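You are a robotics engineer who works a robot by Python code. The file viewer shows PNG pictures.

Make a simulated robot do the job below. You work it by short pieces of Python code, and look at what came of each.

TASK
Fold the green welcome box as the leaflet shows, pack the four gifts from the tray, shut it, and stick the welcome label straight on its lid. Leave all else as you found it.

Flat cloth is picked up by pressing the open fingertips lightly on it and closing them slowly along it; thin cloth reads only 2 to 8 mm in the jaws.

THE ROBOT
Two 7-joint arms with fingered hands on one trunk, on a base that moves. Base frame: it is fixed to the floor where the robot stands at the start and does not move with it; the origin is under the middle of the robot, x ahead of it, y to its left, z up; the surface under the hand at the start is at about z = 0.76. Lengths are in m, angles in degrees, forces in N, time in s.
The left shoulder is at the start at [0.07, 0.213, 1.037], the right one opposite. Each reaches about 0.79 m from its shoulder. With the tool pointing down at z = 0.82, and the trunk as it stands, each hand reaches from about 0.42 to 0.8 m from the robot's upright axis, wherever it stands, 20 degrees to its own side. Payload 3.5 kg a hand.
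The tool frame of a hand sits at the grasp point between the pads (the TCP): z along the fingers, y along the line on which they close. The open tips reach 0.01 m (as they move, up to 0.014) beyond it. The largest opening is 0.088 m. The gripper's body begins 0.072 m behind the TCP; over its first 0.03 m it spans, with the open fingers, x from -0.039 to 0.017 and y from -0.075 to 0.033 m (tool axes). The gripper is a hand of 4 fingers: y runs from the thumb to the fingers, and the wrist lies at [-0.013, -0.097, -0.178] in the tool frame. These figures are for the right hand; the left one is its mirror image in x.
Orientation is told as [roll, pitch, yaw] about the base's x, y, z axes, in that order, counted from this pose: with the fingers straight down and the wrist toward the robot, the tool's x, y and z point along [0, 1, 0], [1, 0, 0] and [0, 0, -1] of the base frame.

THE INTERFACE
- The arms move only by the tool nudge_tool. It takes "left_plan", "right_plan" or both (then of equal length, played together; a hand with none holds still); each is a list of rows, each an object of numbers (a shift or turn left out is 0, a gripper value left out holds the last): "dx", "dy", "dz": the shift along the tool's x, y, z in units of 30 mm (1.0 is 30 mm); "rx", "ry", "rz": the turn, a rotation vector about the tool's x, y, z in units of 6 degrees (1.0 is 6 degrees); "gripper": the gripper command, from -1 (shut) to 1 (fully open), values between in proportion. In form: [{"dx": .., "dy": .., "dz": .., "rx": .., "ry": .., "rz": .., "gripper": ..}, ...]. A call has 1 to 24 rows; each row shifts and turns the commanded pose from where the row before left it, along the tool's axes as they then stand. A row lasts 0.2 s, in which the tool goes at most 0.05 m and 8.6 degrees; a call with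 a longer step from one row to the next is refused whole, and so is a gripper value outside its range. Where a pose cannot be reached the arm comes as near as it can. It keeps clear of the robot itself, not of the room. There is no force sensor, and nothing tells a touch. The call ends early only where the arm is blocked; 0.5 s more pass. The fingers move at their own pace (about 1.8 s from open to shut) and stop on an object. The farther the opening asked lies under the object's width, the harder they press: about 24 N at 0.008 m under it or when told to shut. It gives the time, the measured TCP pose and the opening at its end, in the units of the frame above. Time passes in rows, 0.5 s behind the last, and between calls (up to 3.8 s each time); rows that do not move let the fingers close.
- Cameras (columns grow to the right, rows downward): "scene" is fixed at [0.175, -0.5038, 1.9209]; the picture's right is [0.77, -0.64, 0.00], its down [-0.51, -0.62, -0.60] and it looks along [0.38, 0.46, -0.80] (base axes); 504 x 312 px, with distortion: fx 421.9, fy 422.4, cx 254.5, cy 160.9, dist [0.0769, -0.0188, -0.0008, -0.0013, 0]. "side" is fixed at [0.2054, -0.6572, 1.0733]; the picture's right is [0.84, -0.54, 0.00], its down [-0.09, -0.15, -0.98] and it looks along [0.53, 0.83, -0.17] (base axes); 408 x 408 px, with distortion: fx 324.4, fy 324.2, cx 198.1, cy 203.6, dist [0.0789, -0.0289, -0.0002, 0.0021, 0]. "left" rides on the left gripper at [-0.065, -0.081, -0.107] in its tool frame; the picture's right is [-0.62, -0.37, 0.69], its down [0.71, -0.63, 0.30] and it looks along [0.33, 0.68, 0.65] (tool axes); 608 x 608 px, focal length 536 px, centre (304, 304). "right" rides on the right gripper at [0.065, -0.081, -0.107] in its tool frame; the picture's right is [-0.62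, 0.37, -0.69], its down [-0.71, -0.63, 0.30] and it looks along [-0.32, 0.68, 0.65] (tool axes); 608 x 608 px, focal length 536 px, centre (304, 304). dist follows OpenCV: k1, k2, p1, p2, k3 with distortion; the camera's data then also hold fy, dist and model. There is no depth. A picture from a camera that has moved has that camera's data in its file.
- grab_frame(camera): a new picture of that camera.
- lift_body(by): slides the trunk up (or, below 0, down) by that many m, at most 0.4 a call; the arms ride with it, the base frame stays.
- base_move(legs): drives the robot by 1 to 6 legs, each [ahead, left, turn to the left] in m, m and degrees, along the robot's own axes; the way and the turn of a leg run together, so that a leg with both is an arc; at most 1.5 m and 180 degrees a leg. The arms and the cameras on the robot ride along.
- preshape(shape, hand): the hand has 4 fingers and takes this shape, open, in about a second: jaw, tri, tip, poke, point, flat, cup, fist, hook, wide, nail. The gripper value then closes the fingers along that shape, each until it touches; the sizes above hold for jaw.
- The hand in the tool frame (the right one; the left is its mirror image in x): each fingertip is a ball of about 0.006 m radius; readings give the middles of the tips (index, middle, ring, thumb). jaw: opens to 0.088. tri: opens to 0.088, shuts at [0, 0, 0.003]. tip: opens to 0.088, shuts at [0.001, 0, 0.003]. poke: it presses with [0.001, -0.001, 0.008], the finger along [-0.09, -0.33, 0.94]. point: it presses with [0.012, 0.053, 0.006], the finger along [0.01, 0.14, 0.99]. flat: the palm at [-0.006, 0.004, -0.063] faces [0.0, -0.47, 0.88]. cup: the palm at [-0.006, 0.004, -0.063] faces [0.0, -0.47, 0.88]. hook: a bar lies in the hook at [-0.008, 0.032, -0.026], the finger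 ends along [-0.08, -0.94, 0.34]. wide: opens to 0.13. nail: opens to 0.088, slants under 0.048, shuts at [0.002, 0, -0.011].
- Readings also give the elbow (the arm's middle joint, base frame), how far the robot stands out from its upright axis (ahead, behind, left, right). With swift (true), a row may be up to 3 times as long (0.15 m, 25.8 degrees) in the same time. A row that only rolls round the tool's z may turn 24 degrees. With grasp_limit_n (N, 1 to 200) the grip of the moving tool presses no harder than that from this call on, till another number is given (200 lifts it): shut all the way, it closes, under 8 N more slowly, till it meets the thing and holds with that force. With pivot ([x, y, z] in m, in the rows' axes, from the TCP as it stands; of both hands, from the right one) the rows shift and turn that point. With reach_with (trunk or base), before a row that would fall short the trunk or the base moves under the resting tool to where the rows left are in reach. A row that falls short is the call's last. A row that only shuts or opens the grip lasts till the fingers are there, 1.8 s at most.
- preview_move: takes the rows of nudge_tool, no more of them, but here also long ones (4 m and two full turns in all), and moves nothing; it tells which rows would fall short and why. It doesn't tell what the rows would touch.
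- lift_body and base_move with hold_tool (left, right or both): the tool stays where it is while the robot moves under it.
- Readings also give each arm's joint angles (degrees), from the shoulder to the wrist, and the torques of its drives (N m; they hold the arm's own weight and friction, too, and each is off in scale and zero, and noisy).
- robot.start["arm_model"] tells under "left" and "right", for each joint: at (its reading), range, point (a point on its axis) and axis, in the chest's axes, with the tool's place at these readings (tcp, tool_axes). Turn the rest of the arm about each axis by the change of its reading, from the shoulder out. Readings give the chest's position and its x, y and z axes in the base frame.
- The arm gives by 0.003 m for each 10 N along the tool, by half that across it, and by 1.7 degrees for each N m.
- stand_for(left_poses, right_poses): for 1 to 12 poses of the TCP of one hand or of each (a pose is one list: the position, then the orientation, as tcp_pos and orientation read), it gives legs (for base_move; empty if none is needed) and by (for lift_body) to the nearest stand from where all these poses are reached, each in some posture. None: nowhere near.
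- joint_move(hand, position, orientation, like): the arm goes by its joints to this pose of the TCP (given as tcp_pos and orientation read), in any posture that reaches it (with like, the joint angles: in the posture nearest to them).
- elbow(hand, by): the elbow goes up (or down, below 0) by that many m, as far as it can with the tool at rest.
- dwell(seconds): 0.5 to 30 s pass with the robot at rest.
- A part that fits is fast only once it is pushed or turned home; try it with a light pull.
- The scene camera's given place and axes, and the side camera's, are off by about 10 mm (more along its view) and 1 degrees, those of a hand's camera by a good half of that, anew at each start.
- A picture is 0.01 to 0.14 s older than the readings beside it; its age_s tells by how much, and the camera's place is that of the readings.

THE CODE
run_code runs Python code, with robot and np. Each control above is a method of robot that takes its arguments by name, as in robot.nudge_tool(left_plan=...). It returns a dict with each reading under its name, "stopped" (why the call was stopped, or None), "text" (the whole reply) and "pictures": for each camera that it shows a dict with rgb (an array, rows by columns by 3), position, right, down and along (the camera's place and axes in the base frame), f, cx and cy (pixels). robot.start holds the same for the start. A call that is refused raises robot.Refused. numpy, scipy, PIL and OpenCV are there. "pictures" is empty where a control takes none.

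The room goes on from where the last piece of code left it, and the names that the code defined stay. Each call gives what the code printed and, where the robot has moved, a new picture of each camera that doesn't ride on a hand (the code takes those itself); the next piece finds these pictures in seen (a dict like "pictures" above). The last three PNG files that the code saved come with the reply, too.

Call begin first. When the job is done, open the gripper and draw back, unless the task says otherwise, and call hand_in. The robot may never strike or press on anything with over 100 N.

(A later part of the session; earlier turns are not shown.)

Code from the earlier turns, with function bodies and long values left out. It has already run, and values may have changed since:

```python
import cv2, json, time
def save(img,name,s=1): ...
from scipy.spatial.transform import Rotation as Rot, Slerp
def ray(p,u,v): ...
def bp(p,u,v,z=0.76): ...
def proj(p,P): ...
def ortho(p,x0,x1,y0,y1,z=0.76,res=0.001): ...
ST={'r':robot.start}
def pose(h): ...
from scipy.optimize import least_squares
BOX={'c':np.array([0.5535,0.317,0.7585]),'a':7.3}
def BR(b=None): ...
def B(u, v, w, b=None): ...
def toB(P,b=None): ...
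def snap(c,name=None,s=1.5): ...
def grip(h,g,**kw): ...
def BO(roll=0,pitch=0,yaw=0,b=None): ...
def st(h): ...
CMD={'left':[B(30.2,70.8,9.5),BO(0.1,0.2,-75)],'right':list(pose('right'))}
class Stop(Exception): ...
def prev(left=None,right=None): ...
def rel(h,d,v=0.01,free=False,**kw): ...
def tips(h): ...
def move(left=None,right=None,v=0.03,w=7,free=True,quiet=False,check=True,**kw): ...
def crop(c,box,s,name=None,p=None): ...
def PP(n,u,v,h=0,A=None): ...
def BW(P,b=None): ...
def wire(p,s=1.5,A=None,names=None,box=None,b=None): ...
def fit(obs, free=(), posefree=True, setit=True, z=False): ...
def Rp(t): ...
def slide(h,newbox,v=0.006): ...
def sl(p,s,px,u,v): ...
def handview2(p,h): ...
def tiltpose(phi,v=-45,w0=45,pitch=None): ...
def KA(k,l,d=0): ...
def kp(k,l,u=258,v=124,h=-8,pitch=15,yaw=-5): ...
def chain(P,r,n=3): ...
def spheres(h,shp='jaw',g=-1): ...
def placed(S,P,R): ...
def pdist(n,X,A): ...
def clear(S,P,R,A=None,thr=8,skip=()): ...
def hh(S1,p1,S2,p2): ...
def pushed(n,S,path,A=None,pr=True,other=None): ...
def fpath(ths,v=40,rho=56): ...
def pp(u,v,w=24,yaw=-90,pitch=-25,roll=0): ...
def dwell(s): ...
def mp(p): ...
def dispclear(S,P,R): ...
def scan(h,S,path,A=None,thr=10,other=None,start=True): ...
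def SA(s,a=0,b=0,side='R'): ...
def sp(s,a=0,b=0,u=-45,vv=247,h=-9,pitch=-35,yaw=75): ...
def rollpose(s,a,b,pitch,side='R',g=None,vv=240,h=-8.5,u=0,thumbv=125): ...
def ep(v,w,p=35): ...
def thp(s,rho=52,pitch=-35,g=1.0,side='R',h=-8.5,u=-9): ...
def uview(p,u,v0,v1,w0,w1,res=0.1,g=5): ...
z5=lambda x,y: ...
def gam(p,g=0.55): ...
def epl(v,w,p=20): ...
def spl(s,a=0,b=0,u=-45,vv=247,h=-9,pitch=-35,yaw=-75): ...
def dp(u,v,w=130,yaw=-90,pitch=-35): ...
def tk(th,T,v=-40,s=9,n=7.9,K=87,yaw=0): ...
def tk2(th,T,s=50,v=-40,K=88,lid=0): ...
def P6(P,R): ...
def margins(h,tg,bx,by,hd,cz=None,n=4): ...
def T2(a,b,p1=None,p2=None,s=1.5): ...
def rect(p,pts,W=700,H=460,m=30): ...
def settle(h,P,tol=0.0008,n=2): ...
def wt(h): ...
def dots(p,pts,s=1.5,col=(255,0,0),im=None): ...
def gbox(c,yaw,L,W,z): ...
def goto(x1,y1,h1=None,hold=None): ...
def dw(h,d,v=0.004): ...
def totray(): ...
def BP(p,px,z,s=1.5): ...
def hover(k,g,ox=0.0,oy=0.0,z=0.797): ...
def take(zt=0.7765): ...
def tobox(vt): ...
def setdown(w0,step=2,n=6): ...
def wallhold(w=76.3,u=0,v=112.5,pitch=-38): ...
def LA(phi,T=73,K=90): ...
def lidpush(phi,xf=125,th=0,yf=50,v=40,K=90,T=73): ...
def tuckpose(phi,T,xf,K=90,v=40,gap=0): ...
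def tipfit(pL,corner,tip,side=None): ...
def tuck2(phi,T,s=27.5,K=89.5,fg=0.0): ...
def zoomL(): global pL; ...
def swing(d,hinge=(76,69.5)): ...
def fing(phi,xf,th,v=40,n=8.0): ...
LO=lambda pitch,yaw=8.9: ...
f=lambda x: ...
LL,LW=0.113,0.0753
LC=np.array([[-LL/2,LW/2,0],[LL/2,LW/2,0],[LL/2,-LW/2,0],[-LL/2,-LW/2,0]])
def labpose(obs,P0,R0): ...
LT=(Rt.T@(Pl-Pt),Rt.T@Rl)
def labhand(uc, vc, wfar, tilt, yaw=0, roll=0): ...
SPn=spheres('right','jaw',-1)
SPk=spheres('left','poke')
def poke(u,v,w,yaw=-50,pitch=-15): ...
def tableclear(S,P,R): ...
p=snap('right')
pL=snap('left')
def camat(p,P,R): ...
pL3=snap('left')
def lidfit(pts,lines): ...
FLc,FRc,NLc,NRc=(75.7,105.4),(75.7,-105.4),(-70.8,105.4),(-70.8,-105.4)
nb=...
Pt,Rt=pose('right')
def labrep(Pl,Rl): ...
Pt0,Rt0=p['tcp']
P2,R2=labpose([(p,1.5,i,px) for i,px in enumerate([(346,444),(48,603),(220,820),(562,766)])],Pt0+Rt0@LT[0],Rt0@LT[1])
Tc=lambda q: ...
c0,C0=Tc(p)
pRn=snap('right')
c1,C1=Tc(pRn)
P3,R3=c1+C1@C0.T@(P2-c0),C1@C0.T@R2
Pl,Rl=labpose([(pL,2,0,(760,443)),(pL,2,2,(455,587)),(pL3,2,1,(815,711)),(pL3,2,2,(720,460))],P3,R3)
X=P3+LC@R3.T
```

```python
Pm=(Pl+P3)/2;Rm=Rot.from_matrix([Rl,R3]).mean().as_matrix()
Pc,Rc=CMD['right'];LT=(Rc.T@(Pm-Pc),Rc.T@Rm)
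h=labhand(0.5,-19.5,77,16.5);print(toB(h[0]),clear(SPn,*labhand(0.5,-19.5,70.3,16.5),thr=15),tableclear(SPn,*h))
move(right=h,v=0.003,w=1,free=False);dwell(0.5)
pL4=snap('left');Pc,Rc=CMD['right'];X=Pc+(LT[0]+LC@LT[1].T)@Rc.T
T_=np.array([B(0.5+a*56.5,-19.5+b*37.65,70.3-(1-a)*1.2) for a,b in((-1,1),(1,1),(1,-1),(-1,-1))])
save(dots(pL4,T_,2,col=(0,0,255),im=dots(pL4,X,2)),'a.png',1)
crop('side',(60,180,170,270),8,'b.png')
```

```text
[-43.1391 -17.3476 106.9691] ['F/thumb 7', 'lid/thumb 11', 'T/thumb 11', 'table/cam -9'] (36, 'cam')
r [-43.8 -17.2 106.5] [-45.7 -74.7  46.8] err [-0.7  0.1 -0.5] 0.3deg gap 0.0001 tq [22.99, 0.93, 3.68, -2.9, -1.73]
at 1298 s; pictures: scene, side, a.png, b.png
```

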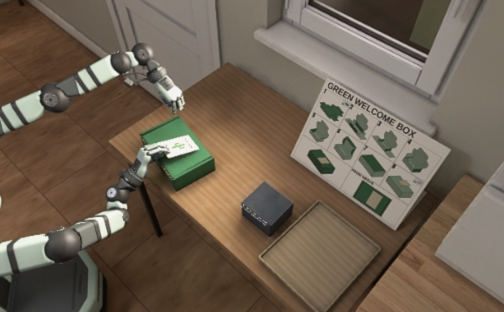

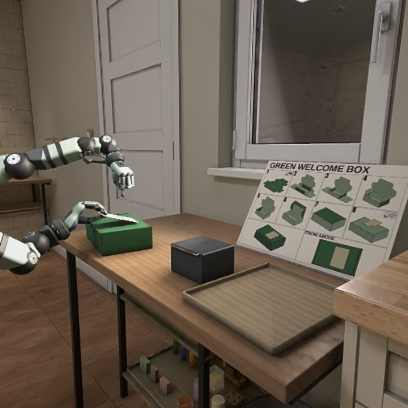

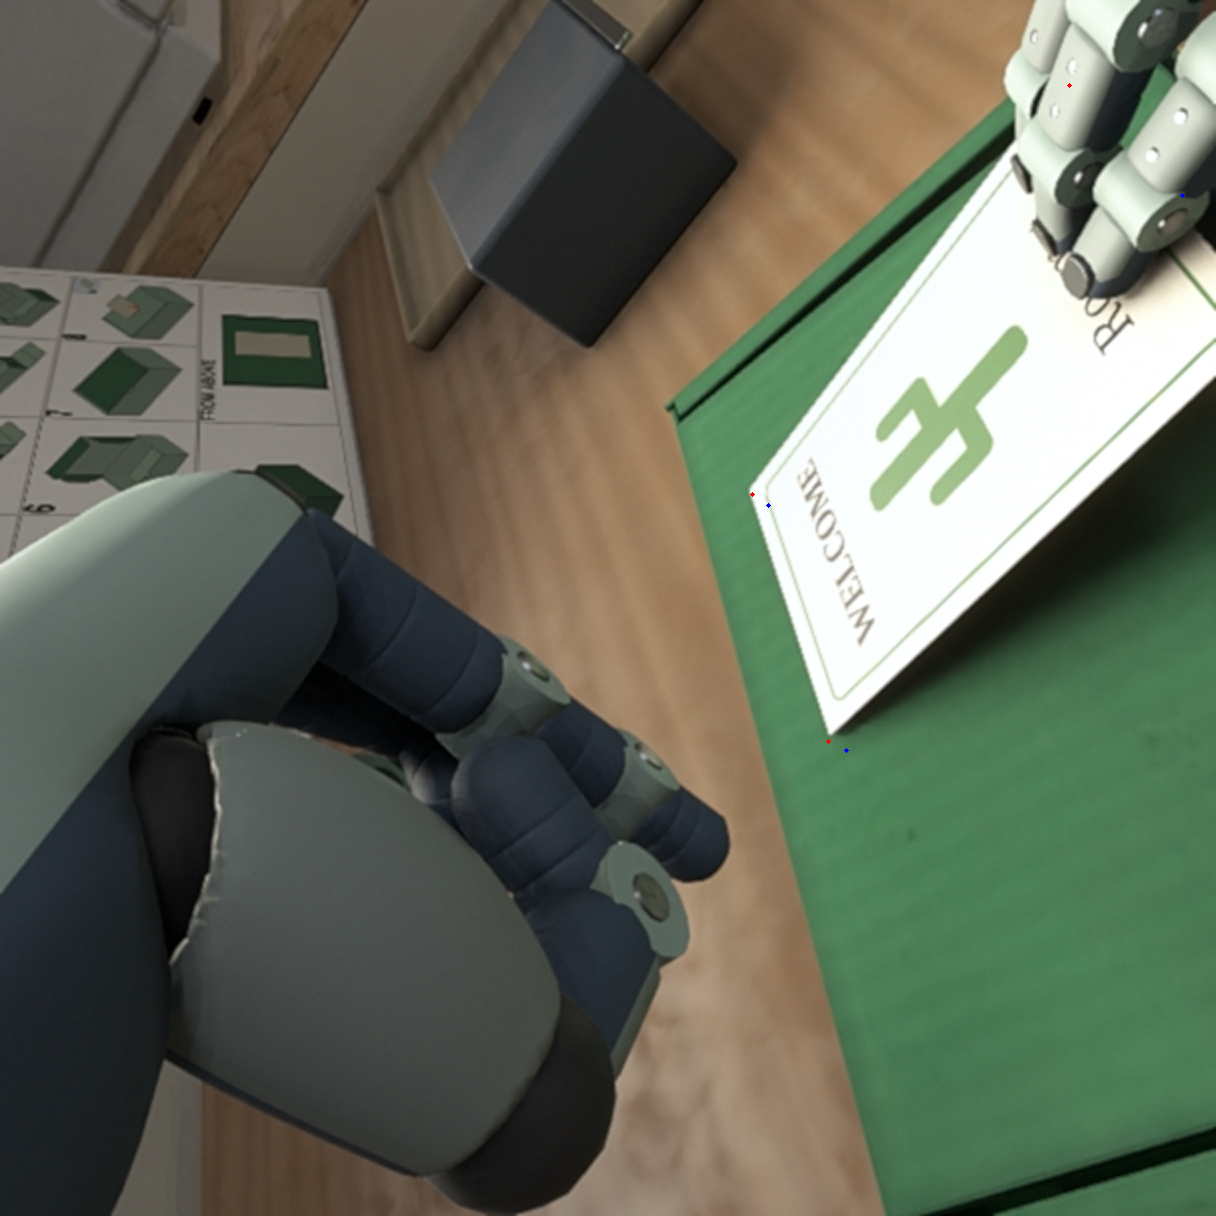

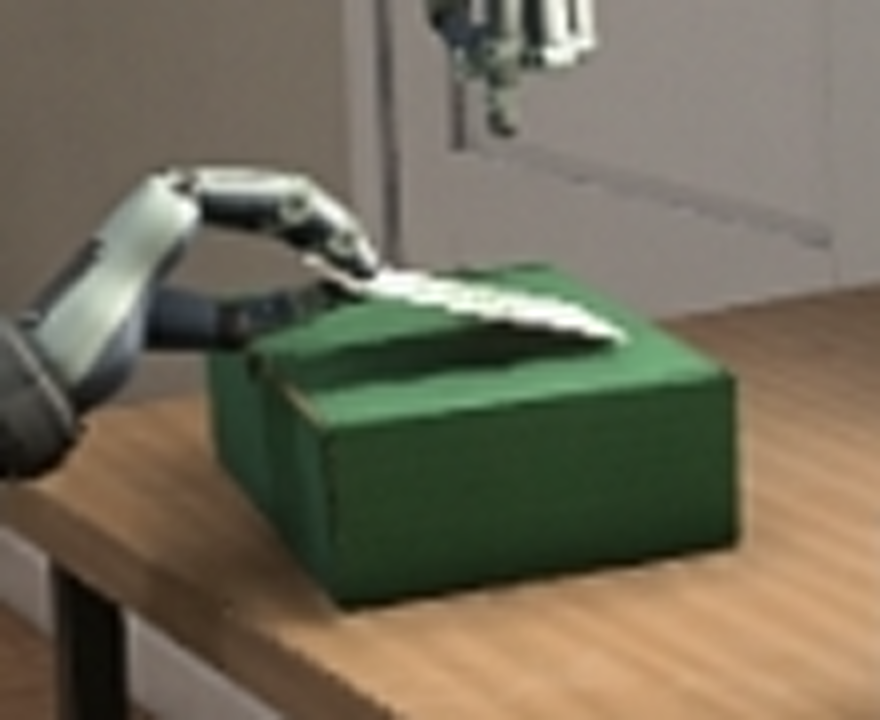

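```python
rel('right',[0,0,-7.5],v=0.002);dwell(0.5)
pL5=snap('left');Pc,Rc=CMD['right'];X=Pc+(LT[0]+LC@LT[1].T)@Rc.T
save(dots(pL5,T_,2,col=(0,0,255)),'a.png',1)
pR5=snap('right');save(dots(pR5,X),'b.png',1)
crop('side',(60,180,170,270),8,'c.png')
```

```text
r [-43.2 -18.3  98.8] [-45.6 -74.7  46.8] err [-0.  -0.9 -0.7] 0.3deg gap 0.0001 tq [22.91, 0.69, 3.56, -2.29, -1.66]
at 1300 s; pictures: scene, side, a.png, b.png, c.png
```

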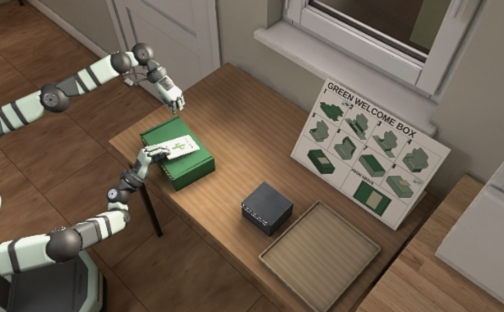

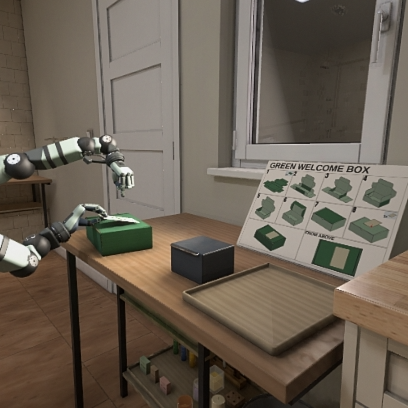

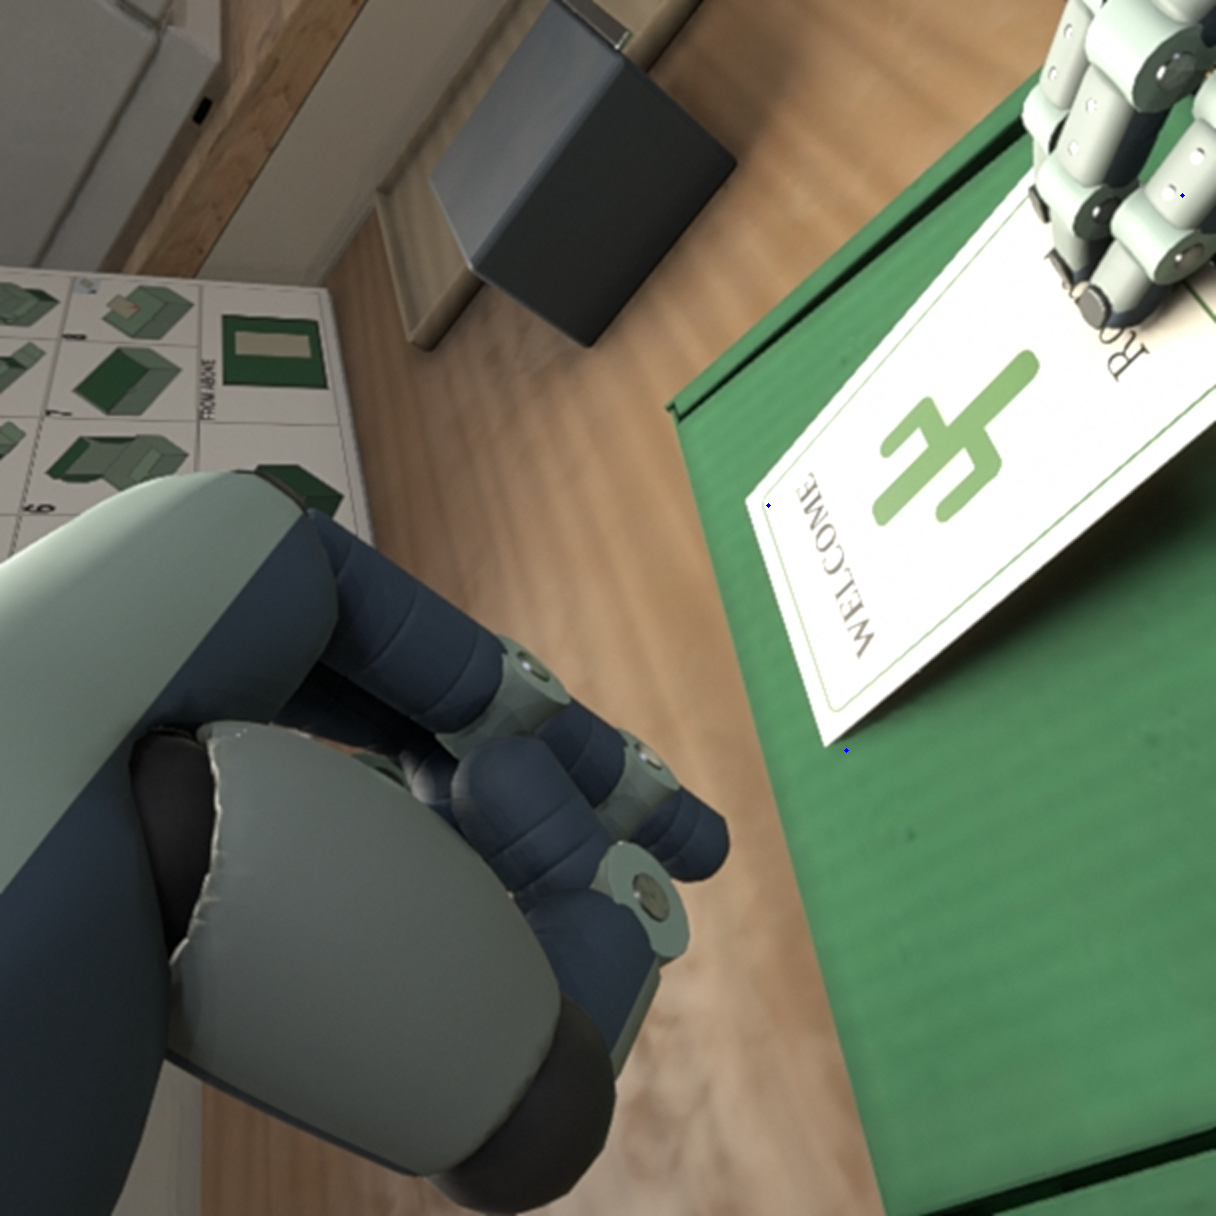

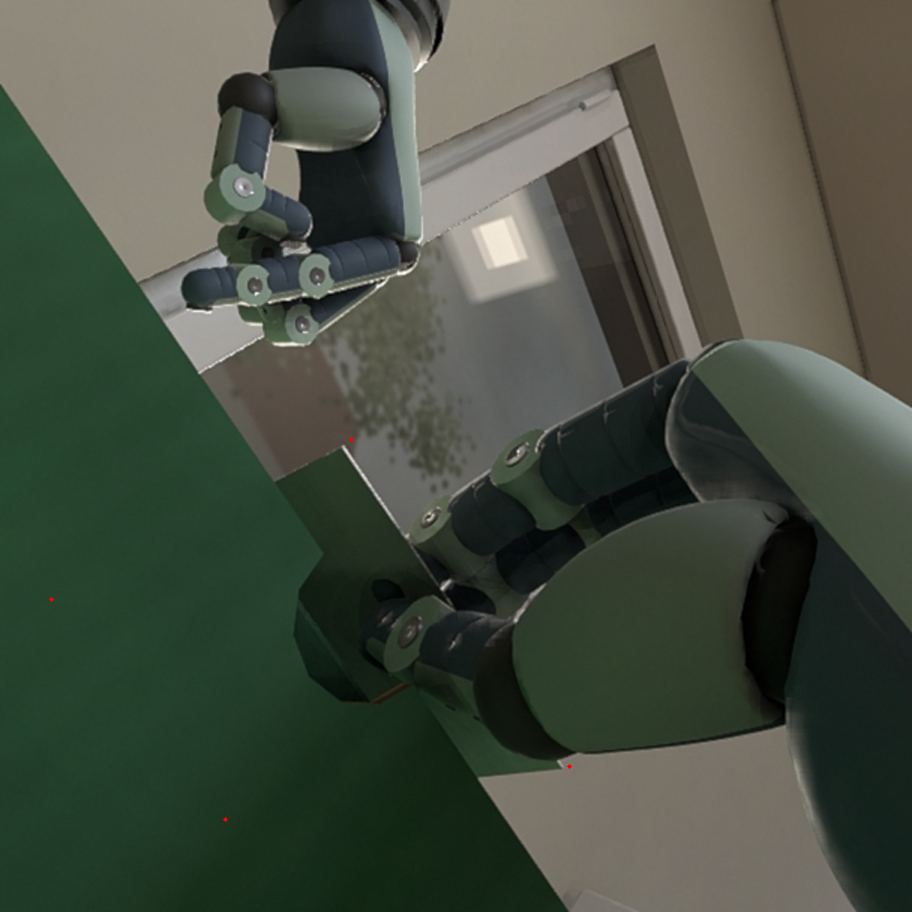

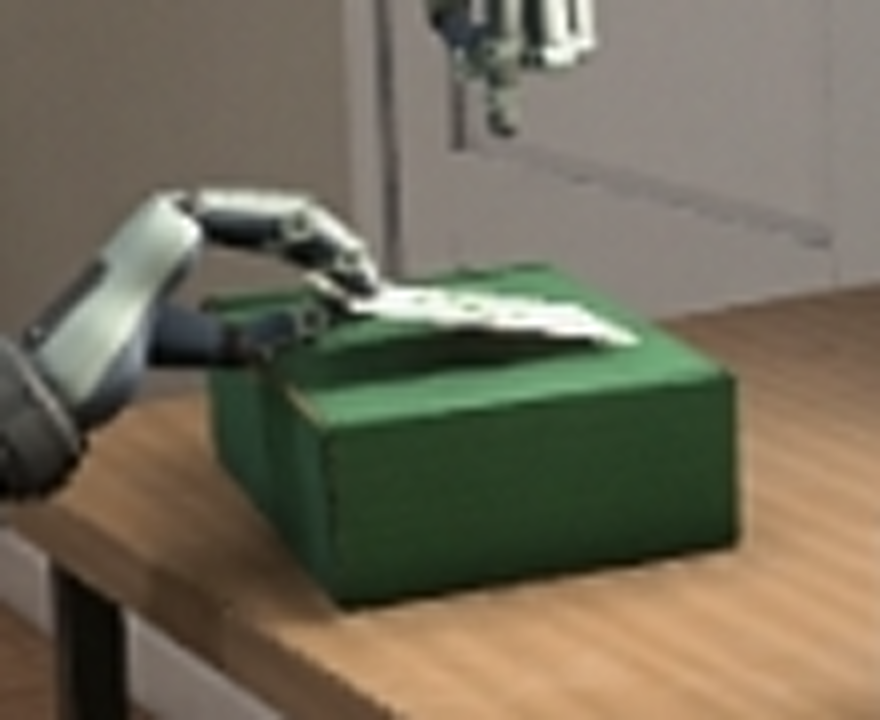

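```python
b5=lidfit([(pL5,2,(677,425),FRc)],[(pL5,2,(806,910),FLc,FRc),(pL5,2,(885,1210),FLc,FRc),(pL5,2,(1060,1165),FLc,NLc),(pL5,2,(800,325),FRc,NRc),(pL5,2,(1000,156),FRc,NRc)])
def onlid(p,px,b,s=2):
    X=BP(p,px,b['c'][2]+0.0705,s);return (BR(b).T@(X-b['c'])*1000).round(1)
for px in [(826,747),(745,501)]: print(onlid(pL5,px,b5),onlid(pL5,px,BOX))
for px in [(831,735),(749,489)]: print(onlid(pL4,px,b5))
save(cv2.resize(gam(pL5,0.7)['rgb'][200:420,330:560],None,fx=5,fy=5,interpolation=cv2.INTER_CUBIC),'a.png',1)
```

```text
lid [ 1.4 -1.5  0.3  0. ] [ 0.6  0.5  0.1  0.1 -0.   0.5  0.2]
[59.9 16.5 70.5] [61.5 15.  70.5]
[ 61.5 -61.9  70.5] [ 63.1 -63.5  70.5]
[57.8 14.5 70.5]
[ 59.3 -64.6  70.5]
at 1300 s; pictures: a.png
```

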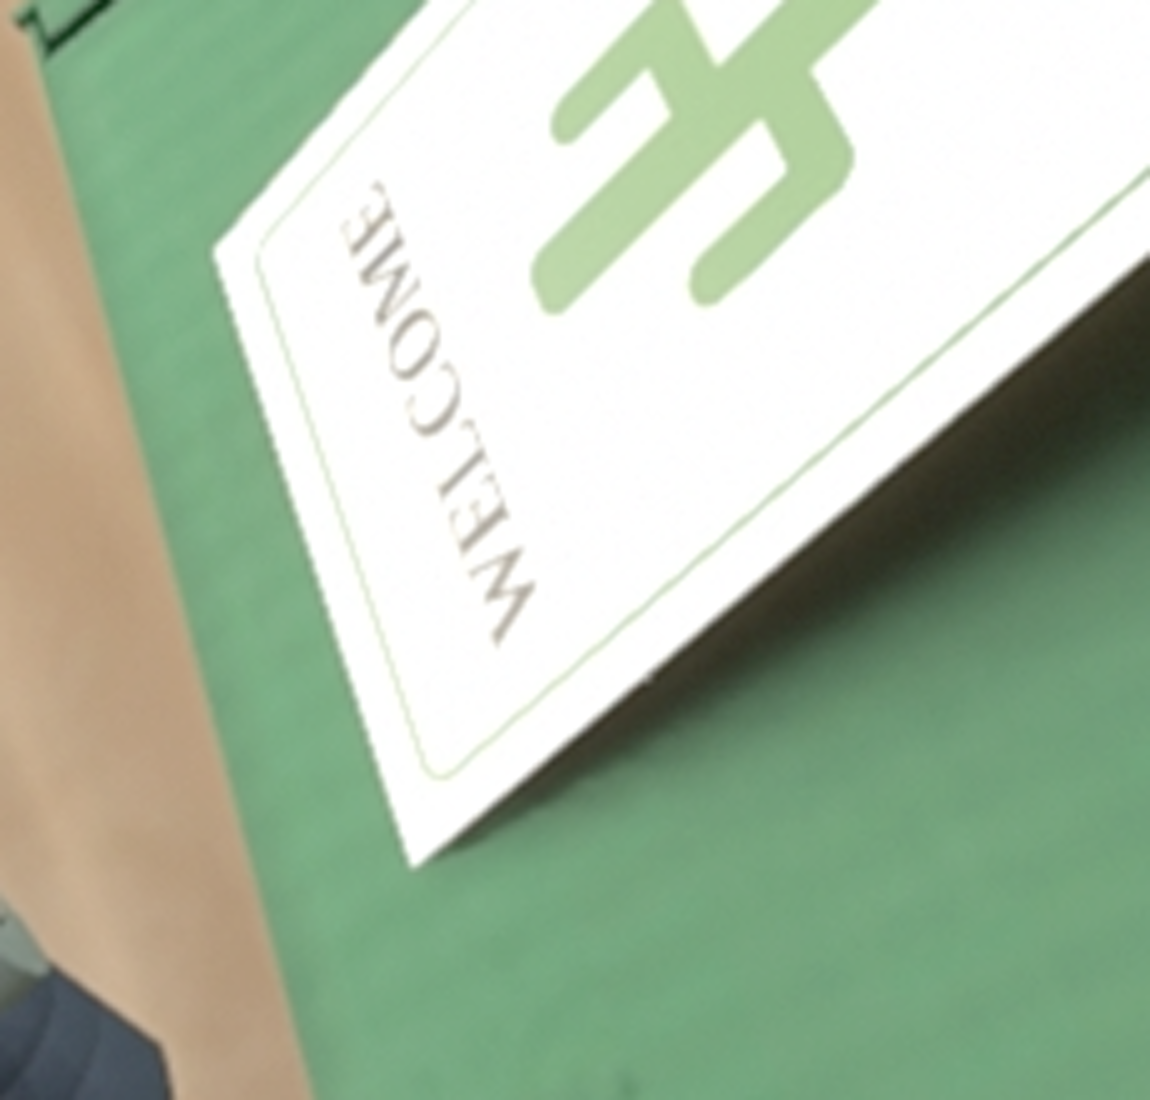

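```python
def edgepts(p,a,b,n=12,r=6,s=2,sign=1):
    # strongest brightness step across the segment a-b (given at scale s), sub-pixel
    g=p['rgb'].astype(np.float32);g=g[...,0]+g[...,2]
    a=(np.array(a)+.5)/s-.5;b=(np.array(b)+.5)/s-.5;t=(b-a)/np.linalg.norm(b-a);nn=np.array([-t[1],t[0]]);out=[]
    for k in np.linspace(0,1,n):
        c=a+(b-a)*k;o=np.arange(-r,r+.01,.25);xy=(c+o[:,None]*nn).astype(np.float32)
        v=cv2.remap(g,xy[:,0][None],xy[:,1][None],cv2.INTER_LINEAR)[0];d=np.abs(np.gradient(v));i=d.argmax();sl=slice(max(i-4,0),i+5)
        out.append(c+nn*(o[sl]@d[sl])/d[sl].sum())
    return np.array(out)
def labfit(edges,corners,P0,R0):
    def f(x):
        R=R0@Rot.from_rotvec(x[3:]).as_matrix();X=P0+x[:3]+LC@R.T;r=[]
        for p,(i,j),E in edges:
            for e in E:
                o,d=ray(p,*e);n=np.cross(X[i]-o,X[j]-o);r.append(p['f']*(n@d)/np.linalg.norm(n))
        for p,s,i,px in corners: r+=list(0.3*(proj(p,X[i:i+1])[0]-((np.array(px)+.5)/s-.5)))
        return np.array(r)
    s_=least_squares(f,np.zeros(6),x_scale=[.001]*3+[.01]*3);print('rms',s_.fun.std().round(2),s_.fun[-4:].round(1))
    return P0+s_.x[:3],R0@Rot.from_rotvec(s_.x[3:]).as_matrix()
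E=[(pL5,(0,1),edgepts(pL5,(840,736),(1205,435))),(pL5,(1,2),edgepts(pL5,(822,735),(750,515))),(pL5,(2,3),edgepts(pL5,(755,490),(1020,184)))]
Pc,Rc=CMD['right'];P5,R5=labfit(E,[(pR5,1.5,0,(344,446)),(pR5,1.5,3,(563,768))],Pc+Rc@LT[0],Rc@LT[1]);labrep(P5,R5)
zf=(P5+R5@[LL/2,0,0])[2];print('far edge z',zf)
for nm,e in [('back',edgepts(pL5,(684,450),(880,1195))),]:
    Q=np.array([toB(bp(pL5,*q,z=zf+0.0003)) for q in e]);print(nm,np.polyfit(Q[:,1],Q[:,0],1))
print([toB(BP(pL5,px,zf,2)).round(1) for px in [(677,425),(800,325),(1000,156),(940,1205),(1060,1165),(1210,1131)]])
```

```text
rms 0.18 [-0.1  0.4  0.6 -0.6]
centre [  5.2 -20.3  88. ] rpy [-1.5 13.5 -0.2] corners [[-49.9, 17.5, 100.2], [60.0, 17.2, 73.8], [60.3, -58.1, 75.8], [-49.6, -57.8, 102.2]]
far edge z 0.8321129849460553
back [-0.0047 75.0735]
[array([  75.1, -102.5,   74.8]), array([  28.8, -100. ,   74.8]), array([-33.3, -98.6,  74.8]), array([ 63.8, 105.3,  74.8]), array([ 41.1, 104.8,  74.8]), array([ 17.4, 106.1,  74.8])]
at 1300 s; pictures: none, as the robot has not moved
```

```python
rel('right',[0,0,11],v=0.003);rel('right',[-3.5,2.5,0],v=0.002);rel('right',[0,0,-11],v=0.002);dwell(0.5)
pL6=snap('left');pR6=snap('right')
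save(pL6['rgb'],'a.png',2);save(pR6['rgb'],'b.png',1.5)
```

```text
r [-42.5 -17.8 110.6] [-45.7 -74.6  46.8] err [ 0.7 -0.5  0.1] 0.3deg gap 0.0001 tq [23.71, 1.39, 3.67, -2.31, -1.53]
r [-45.6 -18.7 109.6] [-45.7 -74.6  46.8] err [ 1.  -3.9 -0.9] 0.3deg gap 0.0001 tq [23.36, 0.95, 3.39, -2.6, -1.79]
r [-47.3 -15.8  99.4] [-45.7 -74.6  46.9] err [-0.7 -1.  -0.1] 0.4deg gap 0.0001 tq [23.54, 1.16, 3.49, -2.13, -1.61]
at 1304 s; pictures: scene, side, a.png, b.png
```

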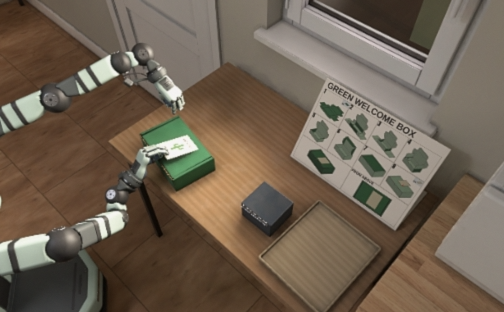

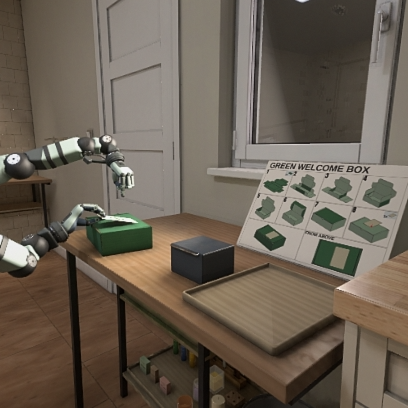

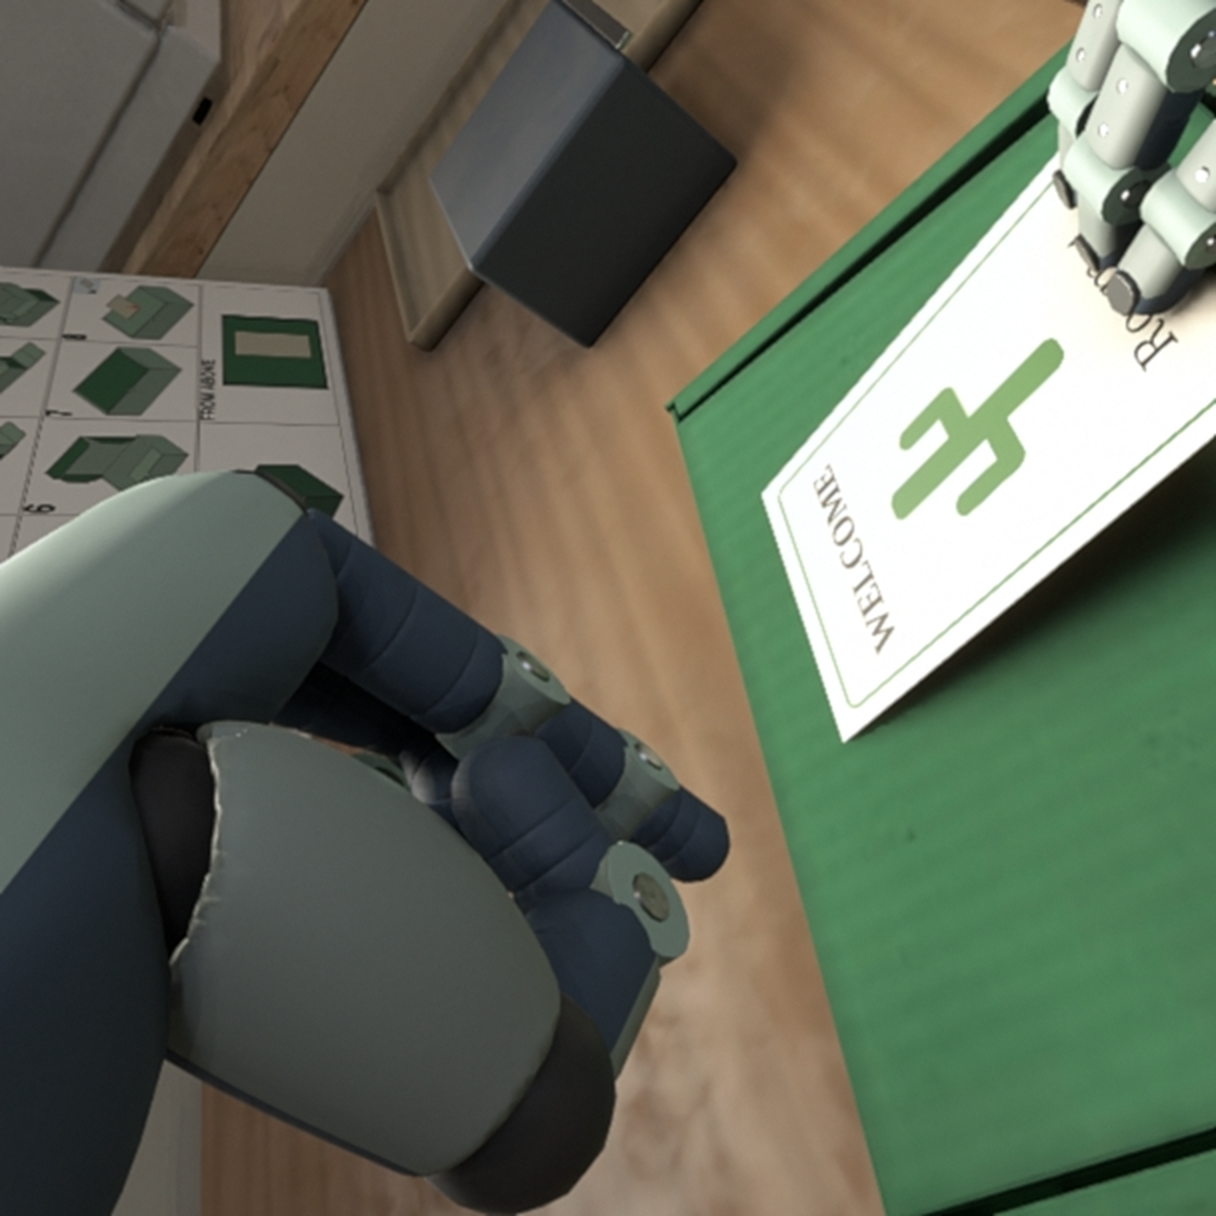

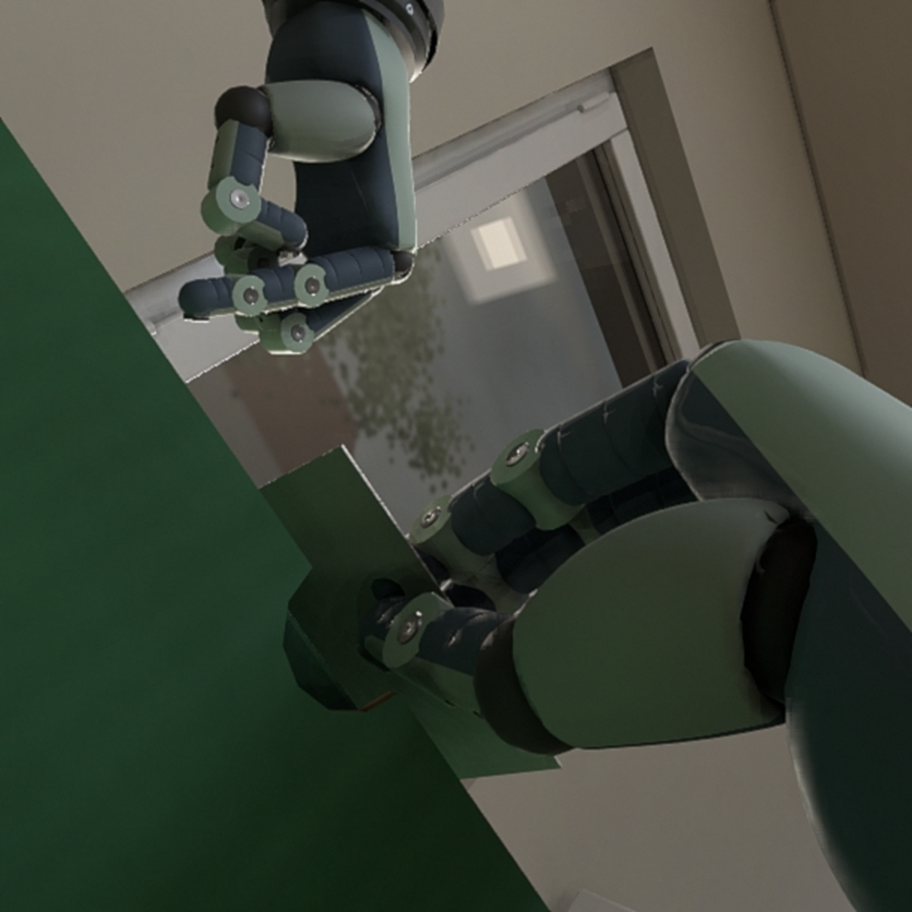

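```python
E=[(pL6,(0,1),edgepts(pL6,(858,732),(1205,451))),(pL6,(1,2),edgepts(pL6,(840,730),(766,509))),(pL6,(2,3),edgepts(pL6,(771,485),(1040,172)))]
P6,R6=labfit(E,[(pR6,1.5,0,(343,445)),(pR6,1.5,3,(561,767))],P5,R5);labrep(P6,R6)
pk=poke(47,-20,95,-70,-15)
print(hh(SPn,pose('right'),SPk,poke(47,-20,82,-70,-15)),clear(SPk,*poke(47,-20,82,-70,-15),thr=20))
prev(left=[poke(47,10,130,-70,-15),poke(47,-20,76,-70,-15)])
```

```text
rms 0.19 [-0.1  0.4  0.7 -0.4]
centre [  0.6 -18.9  87.9] rpy [-1.3 13.7 -0.4] corners [[-54.2, 19.1, 100.4], [55.6, 18.4, 73.6], [55.5, -56.9, 75.3], [-54.3, -56.2, 102.1]]
(59, 'index', 'thumb') ['lid/index 5']
every row is in reach
left fingertips at the last pose, as now bent (base frame): [[0.582, 0.326, 0.832], [0.588, 0.343, 0.871], [0.599, 0.352, 0.877], [0.575, 0.339, 0.867]]
at 1304 s; pictures: scene, side
```

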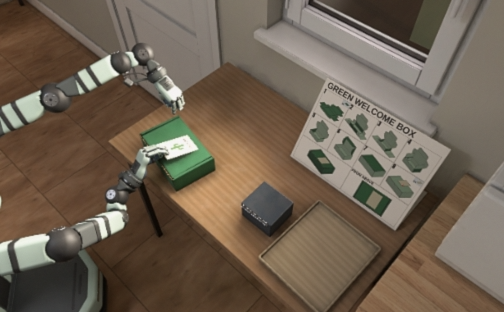

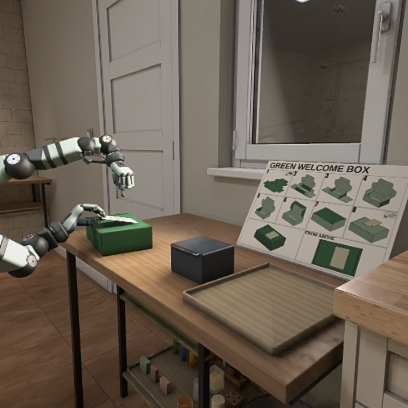

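```python
move(left=[poke(47,10,130,-70,-15),poke(47,-19,95,-70,-15)],v=0.012)
settle('left',poke(47,-19,92,-70,-15)[0]);print(tips('left')[0])
for d in (-6,-3,-2,-2): rel('left',[0,0,d],v=0.002)
print(tips('left')[0])
pL7=snap('left');save(pL7['rgb'],'a.png',1.5)
crop('side',(60,170,170,270),8,'c.png')
```

```text
l [ 47.7 -15.8  96.8] [ -0.  -15.1 -70.3] err [ 1.2 -1.1  0.3] 0.3deg gap 0.0 tq [12.34, 1.09, 1.63, -4.09, -1.19]
settled [-0.1 -0.3 -0.4]
[ 45.1 -17.3  91. ]
l [ 46.4 -12.4  87. ] [ -0.  -15.1 -70.3] err [ 0.6  1.5 -0.4] 0.2deg gap 0.0 tq [12.43, 1.17, 1.8, -4.27, -1.27]
l [ 45.6 -13.3  85.5] [ -0.  -15.1 -70.3] err [-0.1  0.7  1.1] 0.2deg gap 0.0 tq [10.9, 0.13, 1.48, -3.12, -0.81]
l [ 44.7 -12.   84.8] [  0.1 -15.3 -70.3] err [-1.   1.9  2.4] 0.3deg gap 0.0 tq [10.08, 0.92, 1.05, -1.87, -0.22]
l [ 44.9 -12.   84.8] [  0.1 -15.3 -70.3] err [-0.8  1.9  4.4] 0.3deg gap 0.0 tq [8.97, 1.02, 0.71, -2.0, -0.1]
[ 42.7 -13.1  82.8]
at 1310 s; pictures: scene, side, a.png, c.png
```

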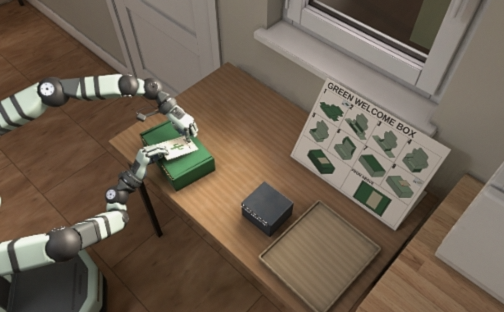

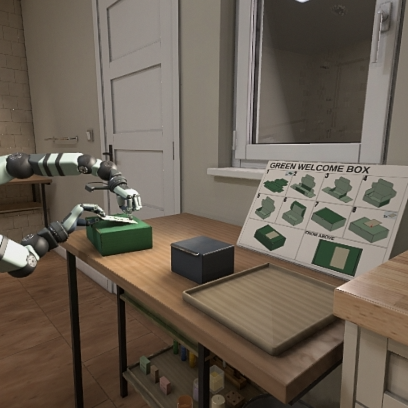

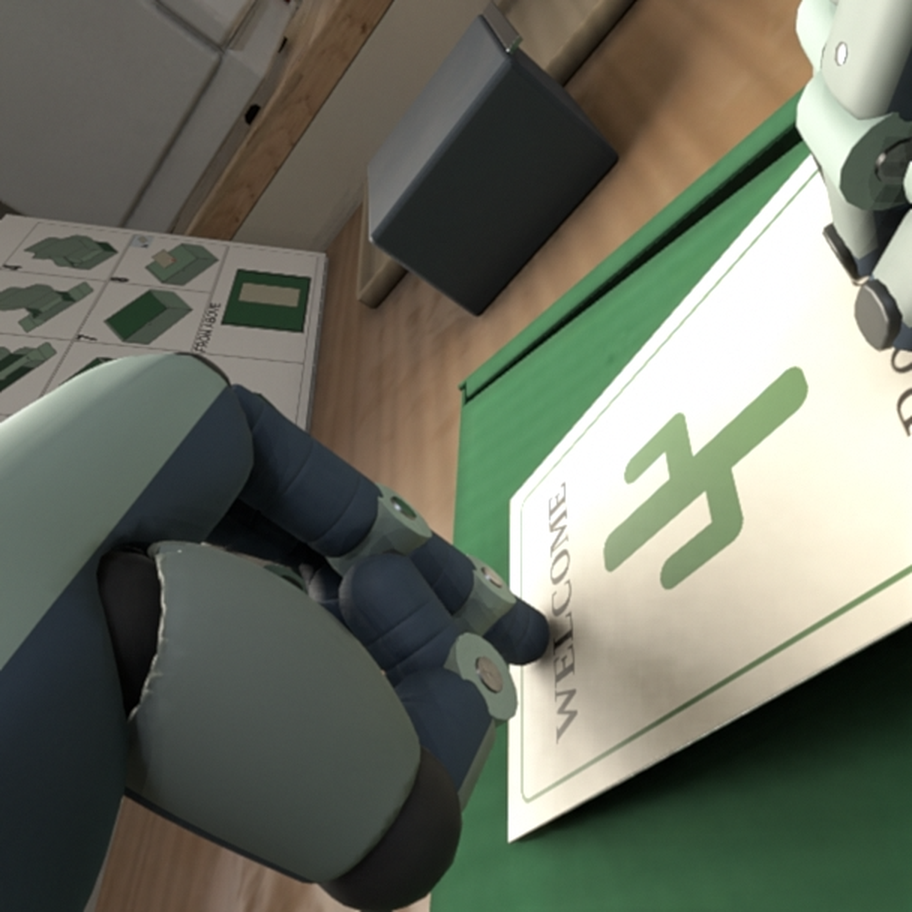

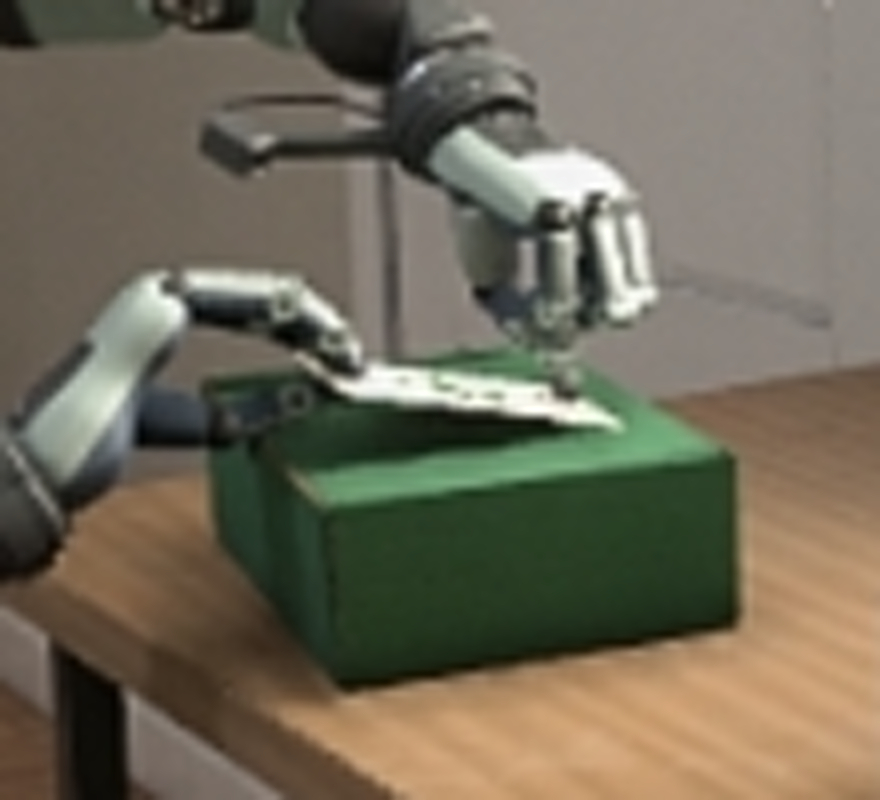

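```python
rel('left',[0,0,-1],v=0.002)
grip('right',-0.82);dwell(0.5);print(ST['r']['right_fingertips'])
pL8=snap('left');save(pL8['rgb'],'b.png',1.0)
rel('right',[-12,0,0],v=0.002);rel('right',[-14,0,2],v=0.002)
st('left')
pL9=snap('left');save(pL9['rgb'],'a.png',1.5)
crop('side',(60,170,170,270),8,'c.png')
```

```text
l [ 44.5 -12.   84.7] [  0.2 -15.4 -70.3] err [-1.2  2.   5.3] 0.4deg gap 0.0 tq [7.85, 0.74, 0.35, -0.6, 0.16]
[[0.0055, 0.0087, 0.0043], [-0.009, 0.0067, 0.0025], [-0.0231, 0.0053, 0.0001], [-0.0002, -0.0089, 0.0022]]
r [-59.  -15.3  99.9] [-45.9 -74.6  47.2] err [-0.3 -0.5  0.4] 0.5deg gap 0.0058 tq [23.87, 1.21, 3.83, -2.17, -1.94]
r [-72.1 -16.1 100. ] [-45.8 -74.6  47. ] err [ 0.6 -1.2 -1.5] 0.4deg gap 0.0069 tq [23.25, 1.29, 3.79, -1.7, -1.74]
l [ 44.  -12.4  82.2] [  0.1 -15.3 -70.3] tips [[-2.0, 2.2, 3.1], [7.9, -2.6, -39.2], [21.2, -5.5, -45.8], [-4.8, -3.0, -33.8]] tq [9.61, 0.81, 0.6, -1.86, -0.17, -0.2, 0.08]
at 1316 s; pictures: scene, side, b.png, a.png, c.png
```

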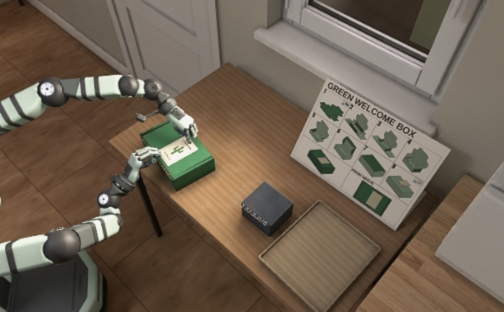

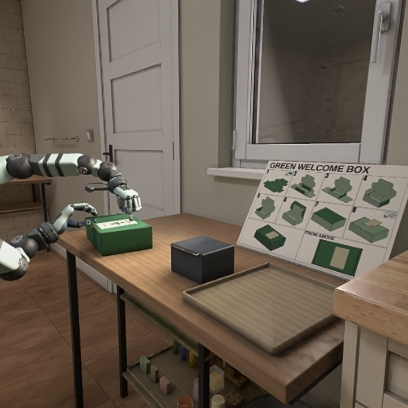

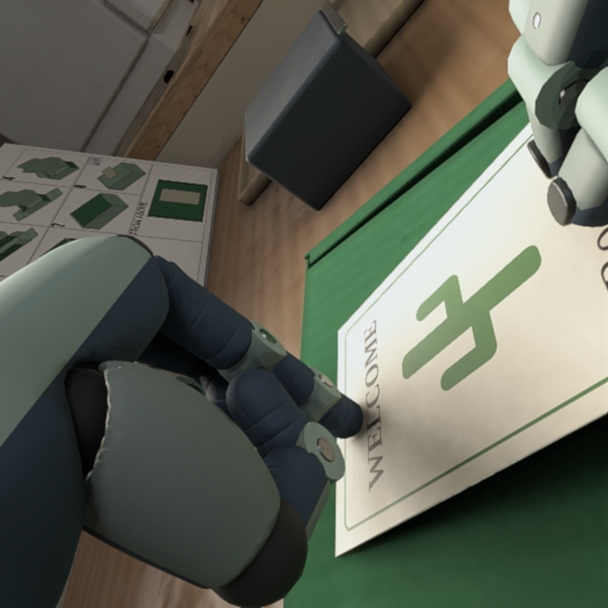

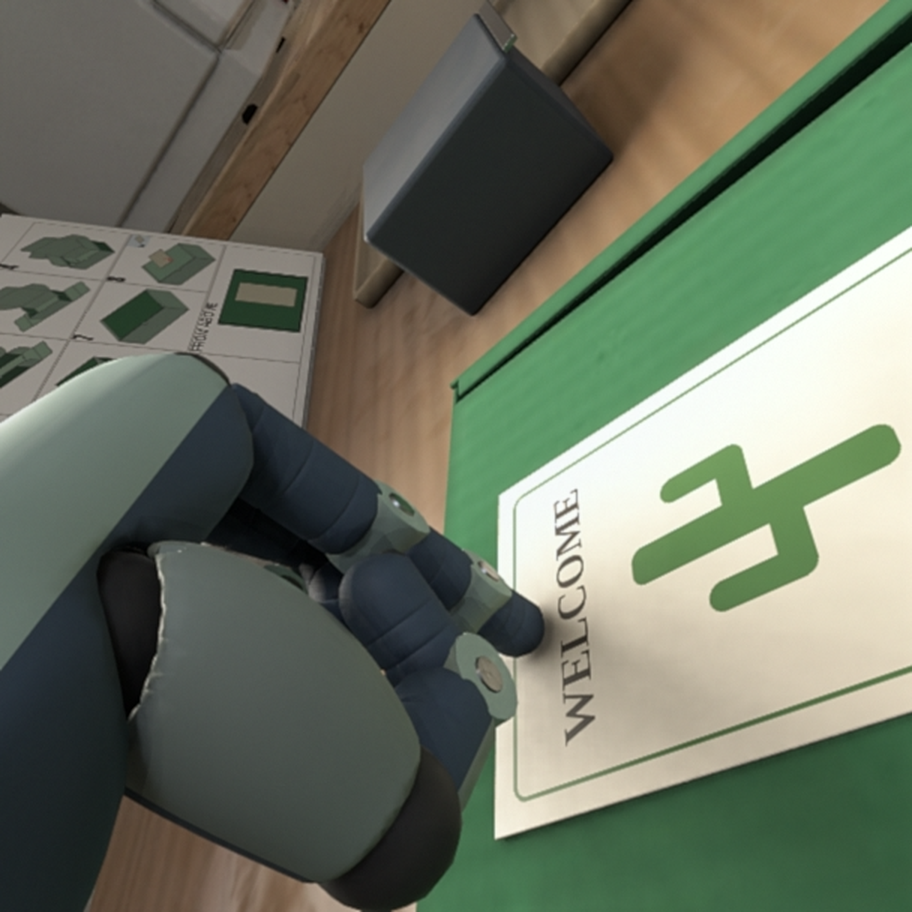

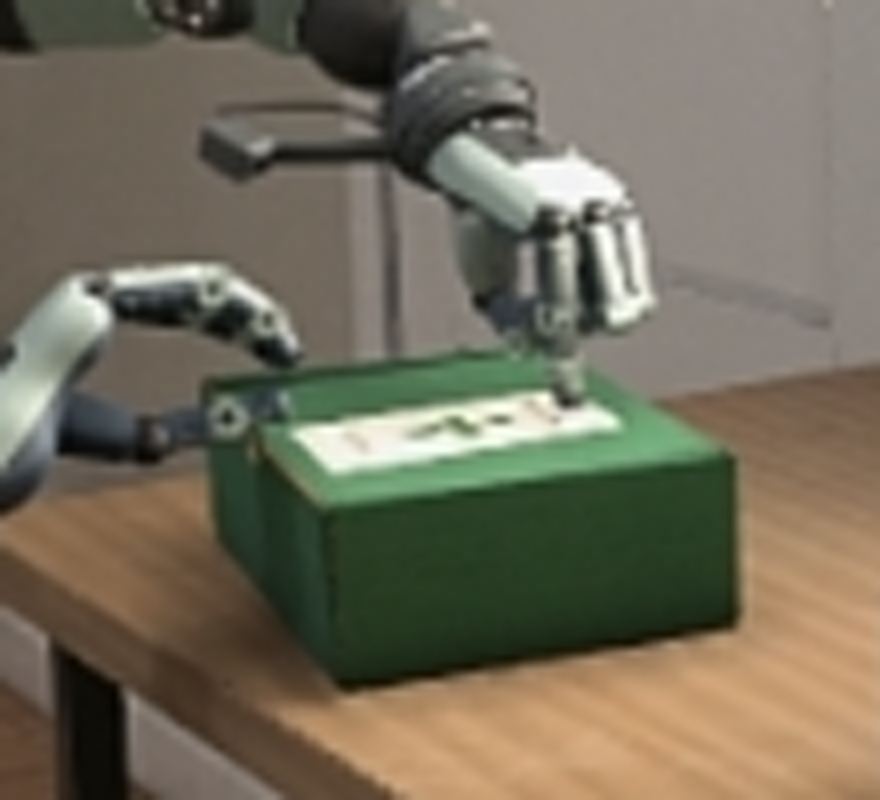

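```python
rel('right',[-15,0,12],v=0.005);rel('right',[-15,-40,70],v=0.012,free=True)
rel('left',[0,0,-2],v=0.002);dwell(1.5)
rel('left',[0,0,20],v=0.004)
move(left=[(B(20,40,140),BO(0,-8,-75)),(B(5,110,175),BO(0,3,-83))],v=0.02);dwell(0.5)
pV=snap('left');save(pV['rgb'],'a.png',2)
im=ortho(pV,0.44,0.64,0.21,0.49,z=0.8305,res=0.00025);save(im,'b.png',1)
```

```text
r [-87.6 -17.7 112.3] [-45.7 -74.6  46.7] err [ 0.  -2.8 -1.2] 0.3deg gap 0.0069 tq [21.5, 1.0, 3.52, -1.85, -1.62]
r [-103.6  -57.2  182.3] [-45.8 -74.5  47.1] err [-0.9 -2.3 -1.2] 0.5deg gap 0.0069 tq [22.08, 0.58, 4.49, -1.92, -1.47]
l [ 43.3 -12.8  80.6] [  0.1 -15.4 -70.3] err [-2.4  1.1  3.2] 0.4deg gap 0.0 tq [8.72, 0.61, 0.21, -2.55, -0.19]
l [ 44.7 -13.2  96.4] [  0.1 -15.  -70.3] err [-1.   0.8 -1. ] 0.2deg gap 0.0 tq [12.46, 0.7, 1.92, -4.13, -1.12]
l [  5.  110.5 174.6] [ -0.2   3.1 -82.9] err [-0.   0.5 -0.4] 0.3deg gap 0.0 tq [11.29, 0.46, 0.52, -5.38, -0.66]
at 1326 s; pictures: scene, side, a.png, b.png
```

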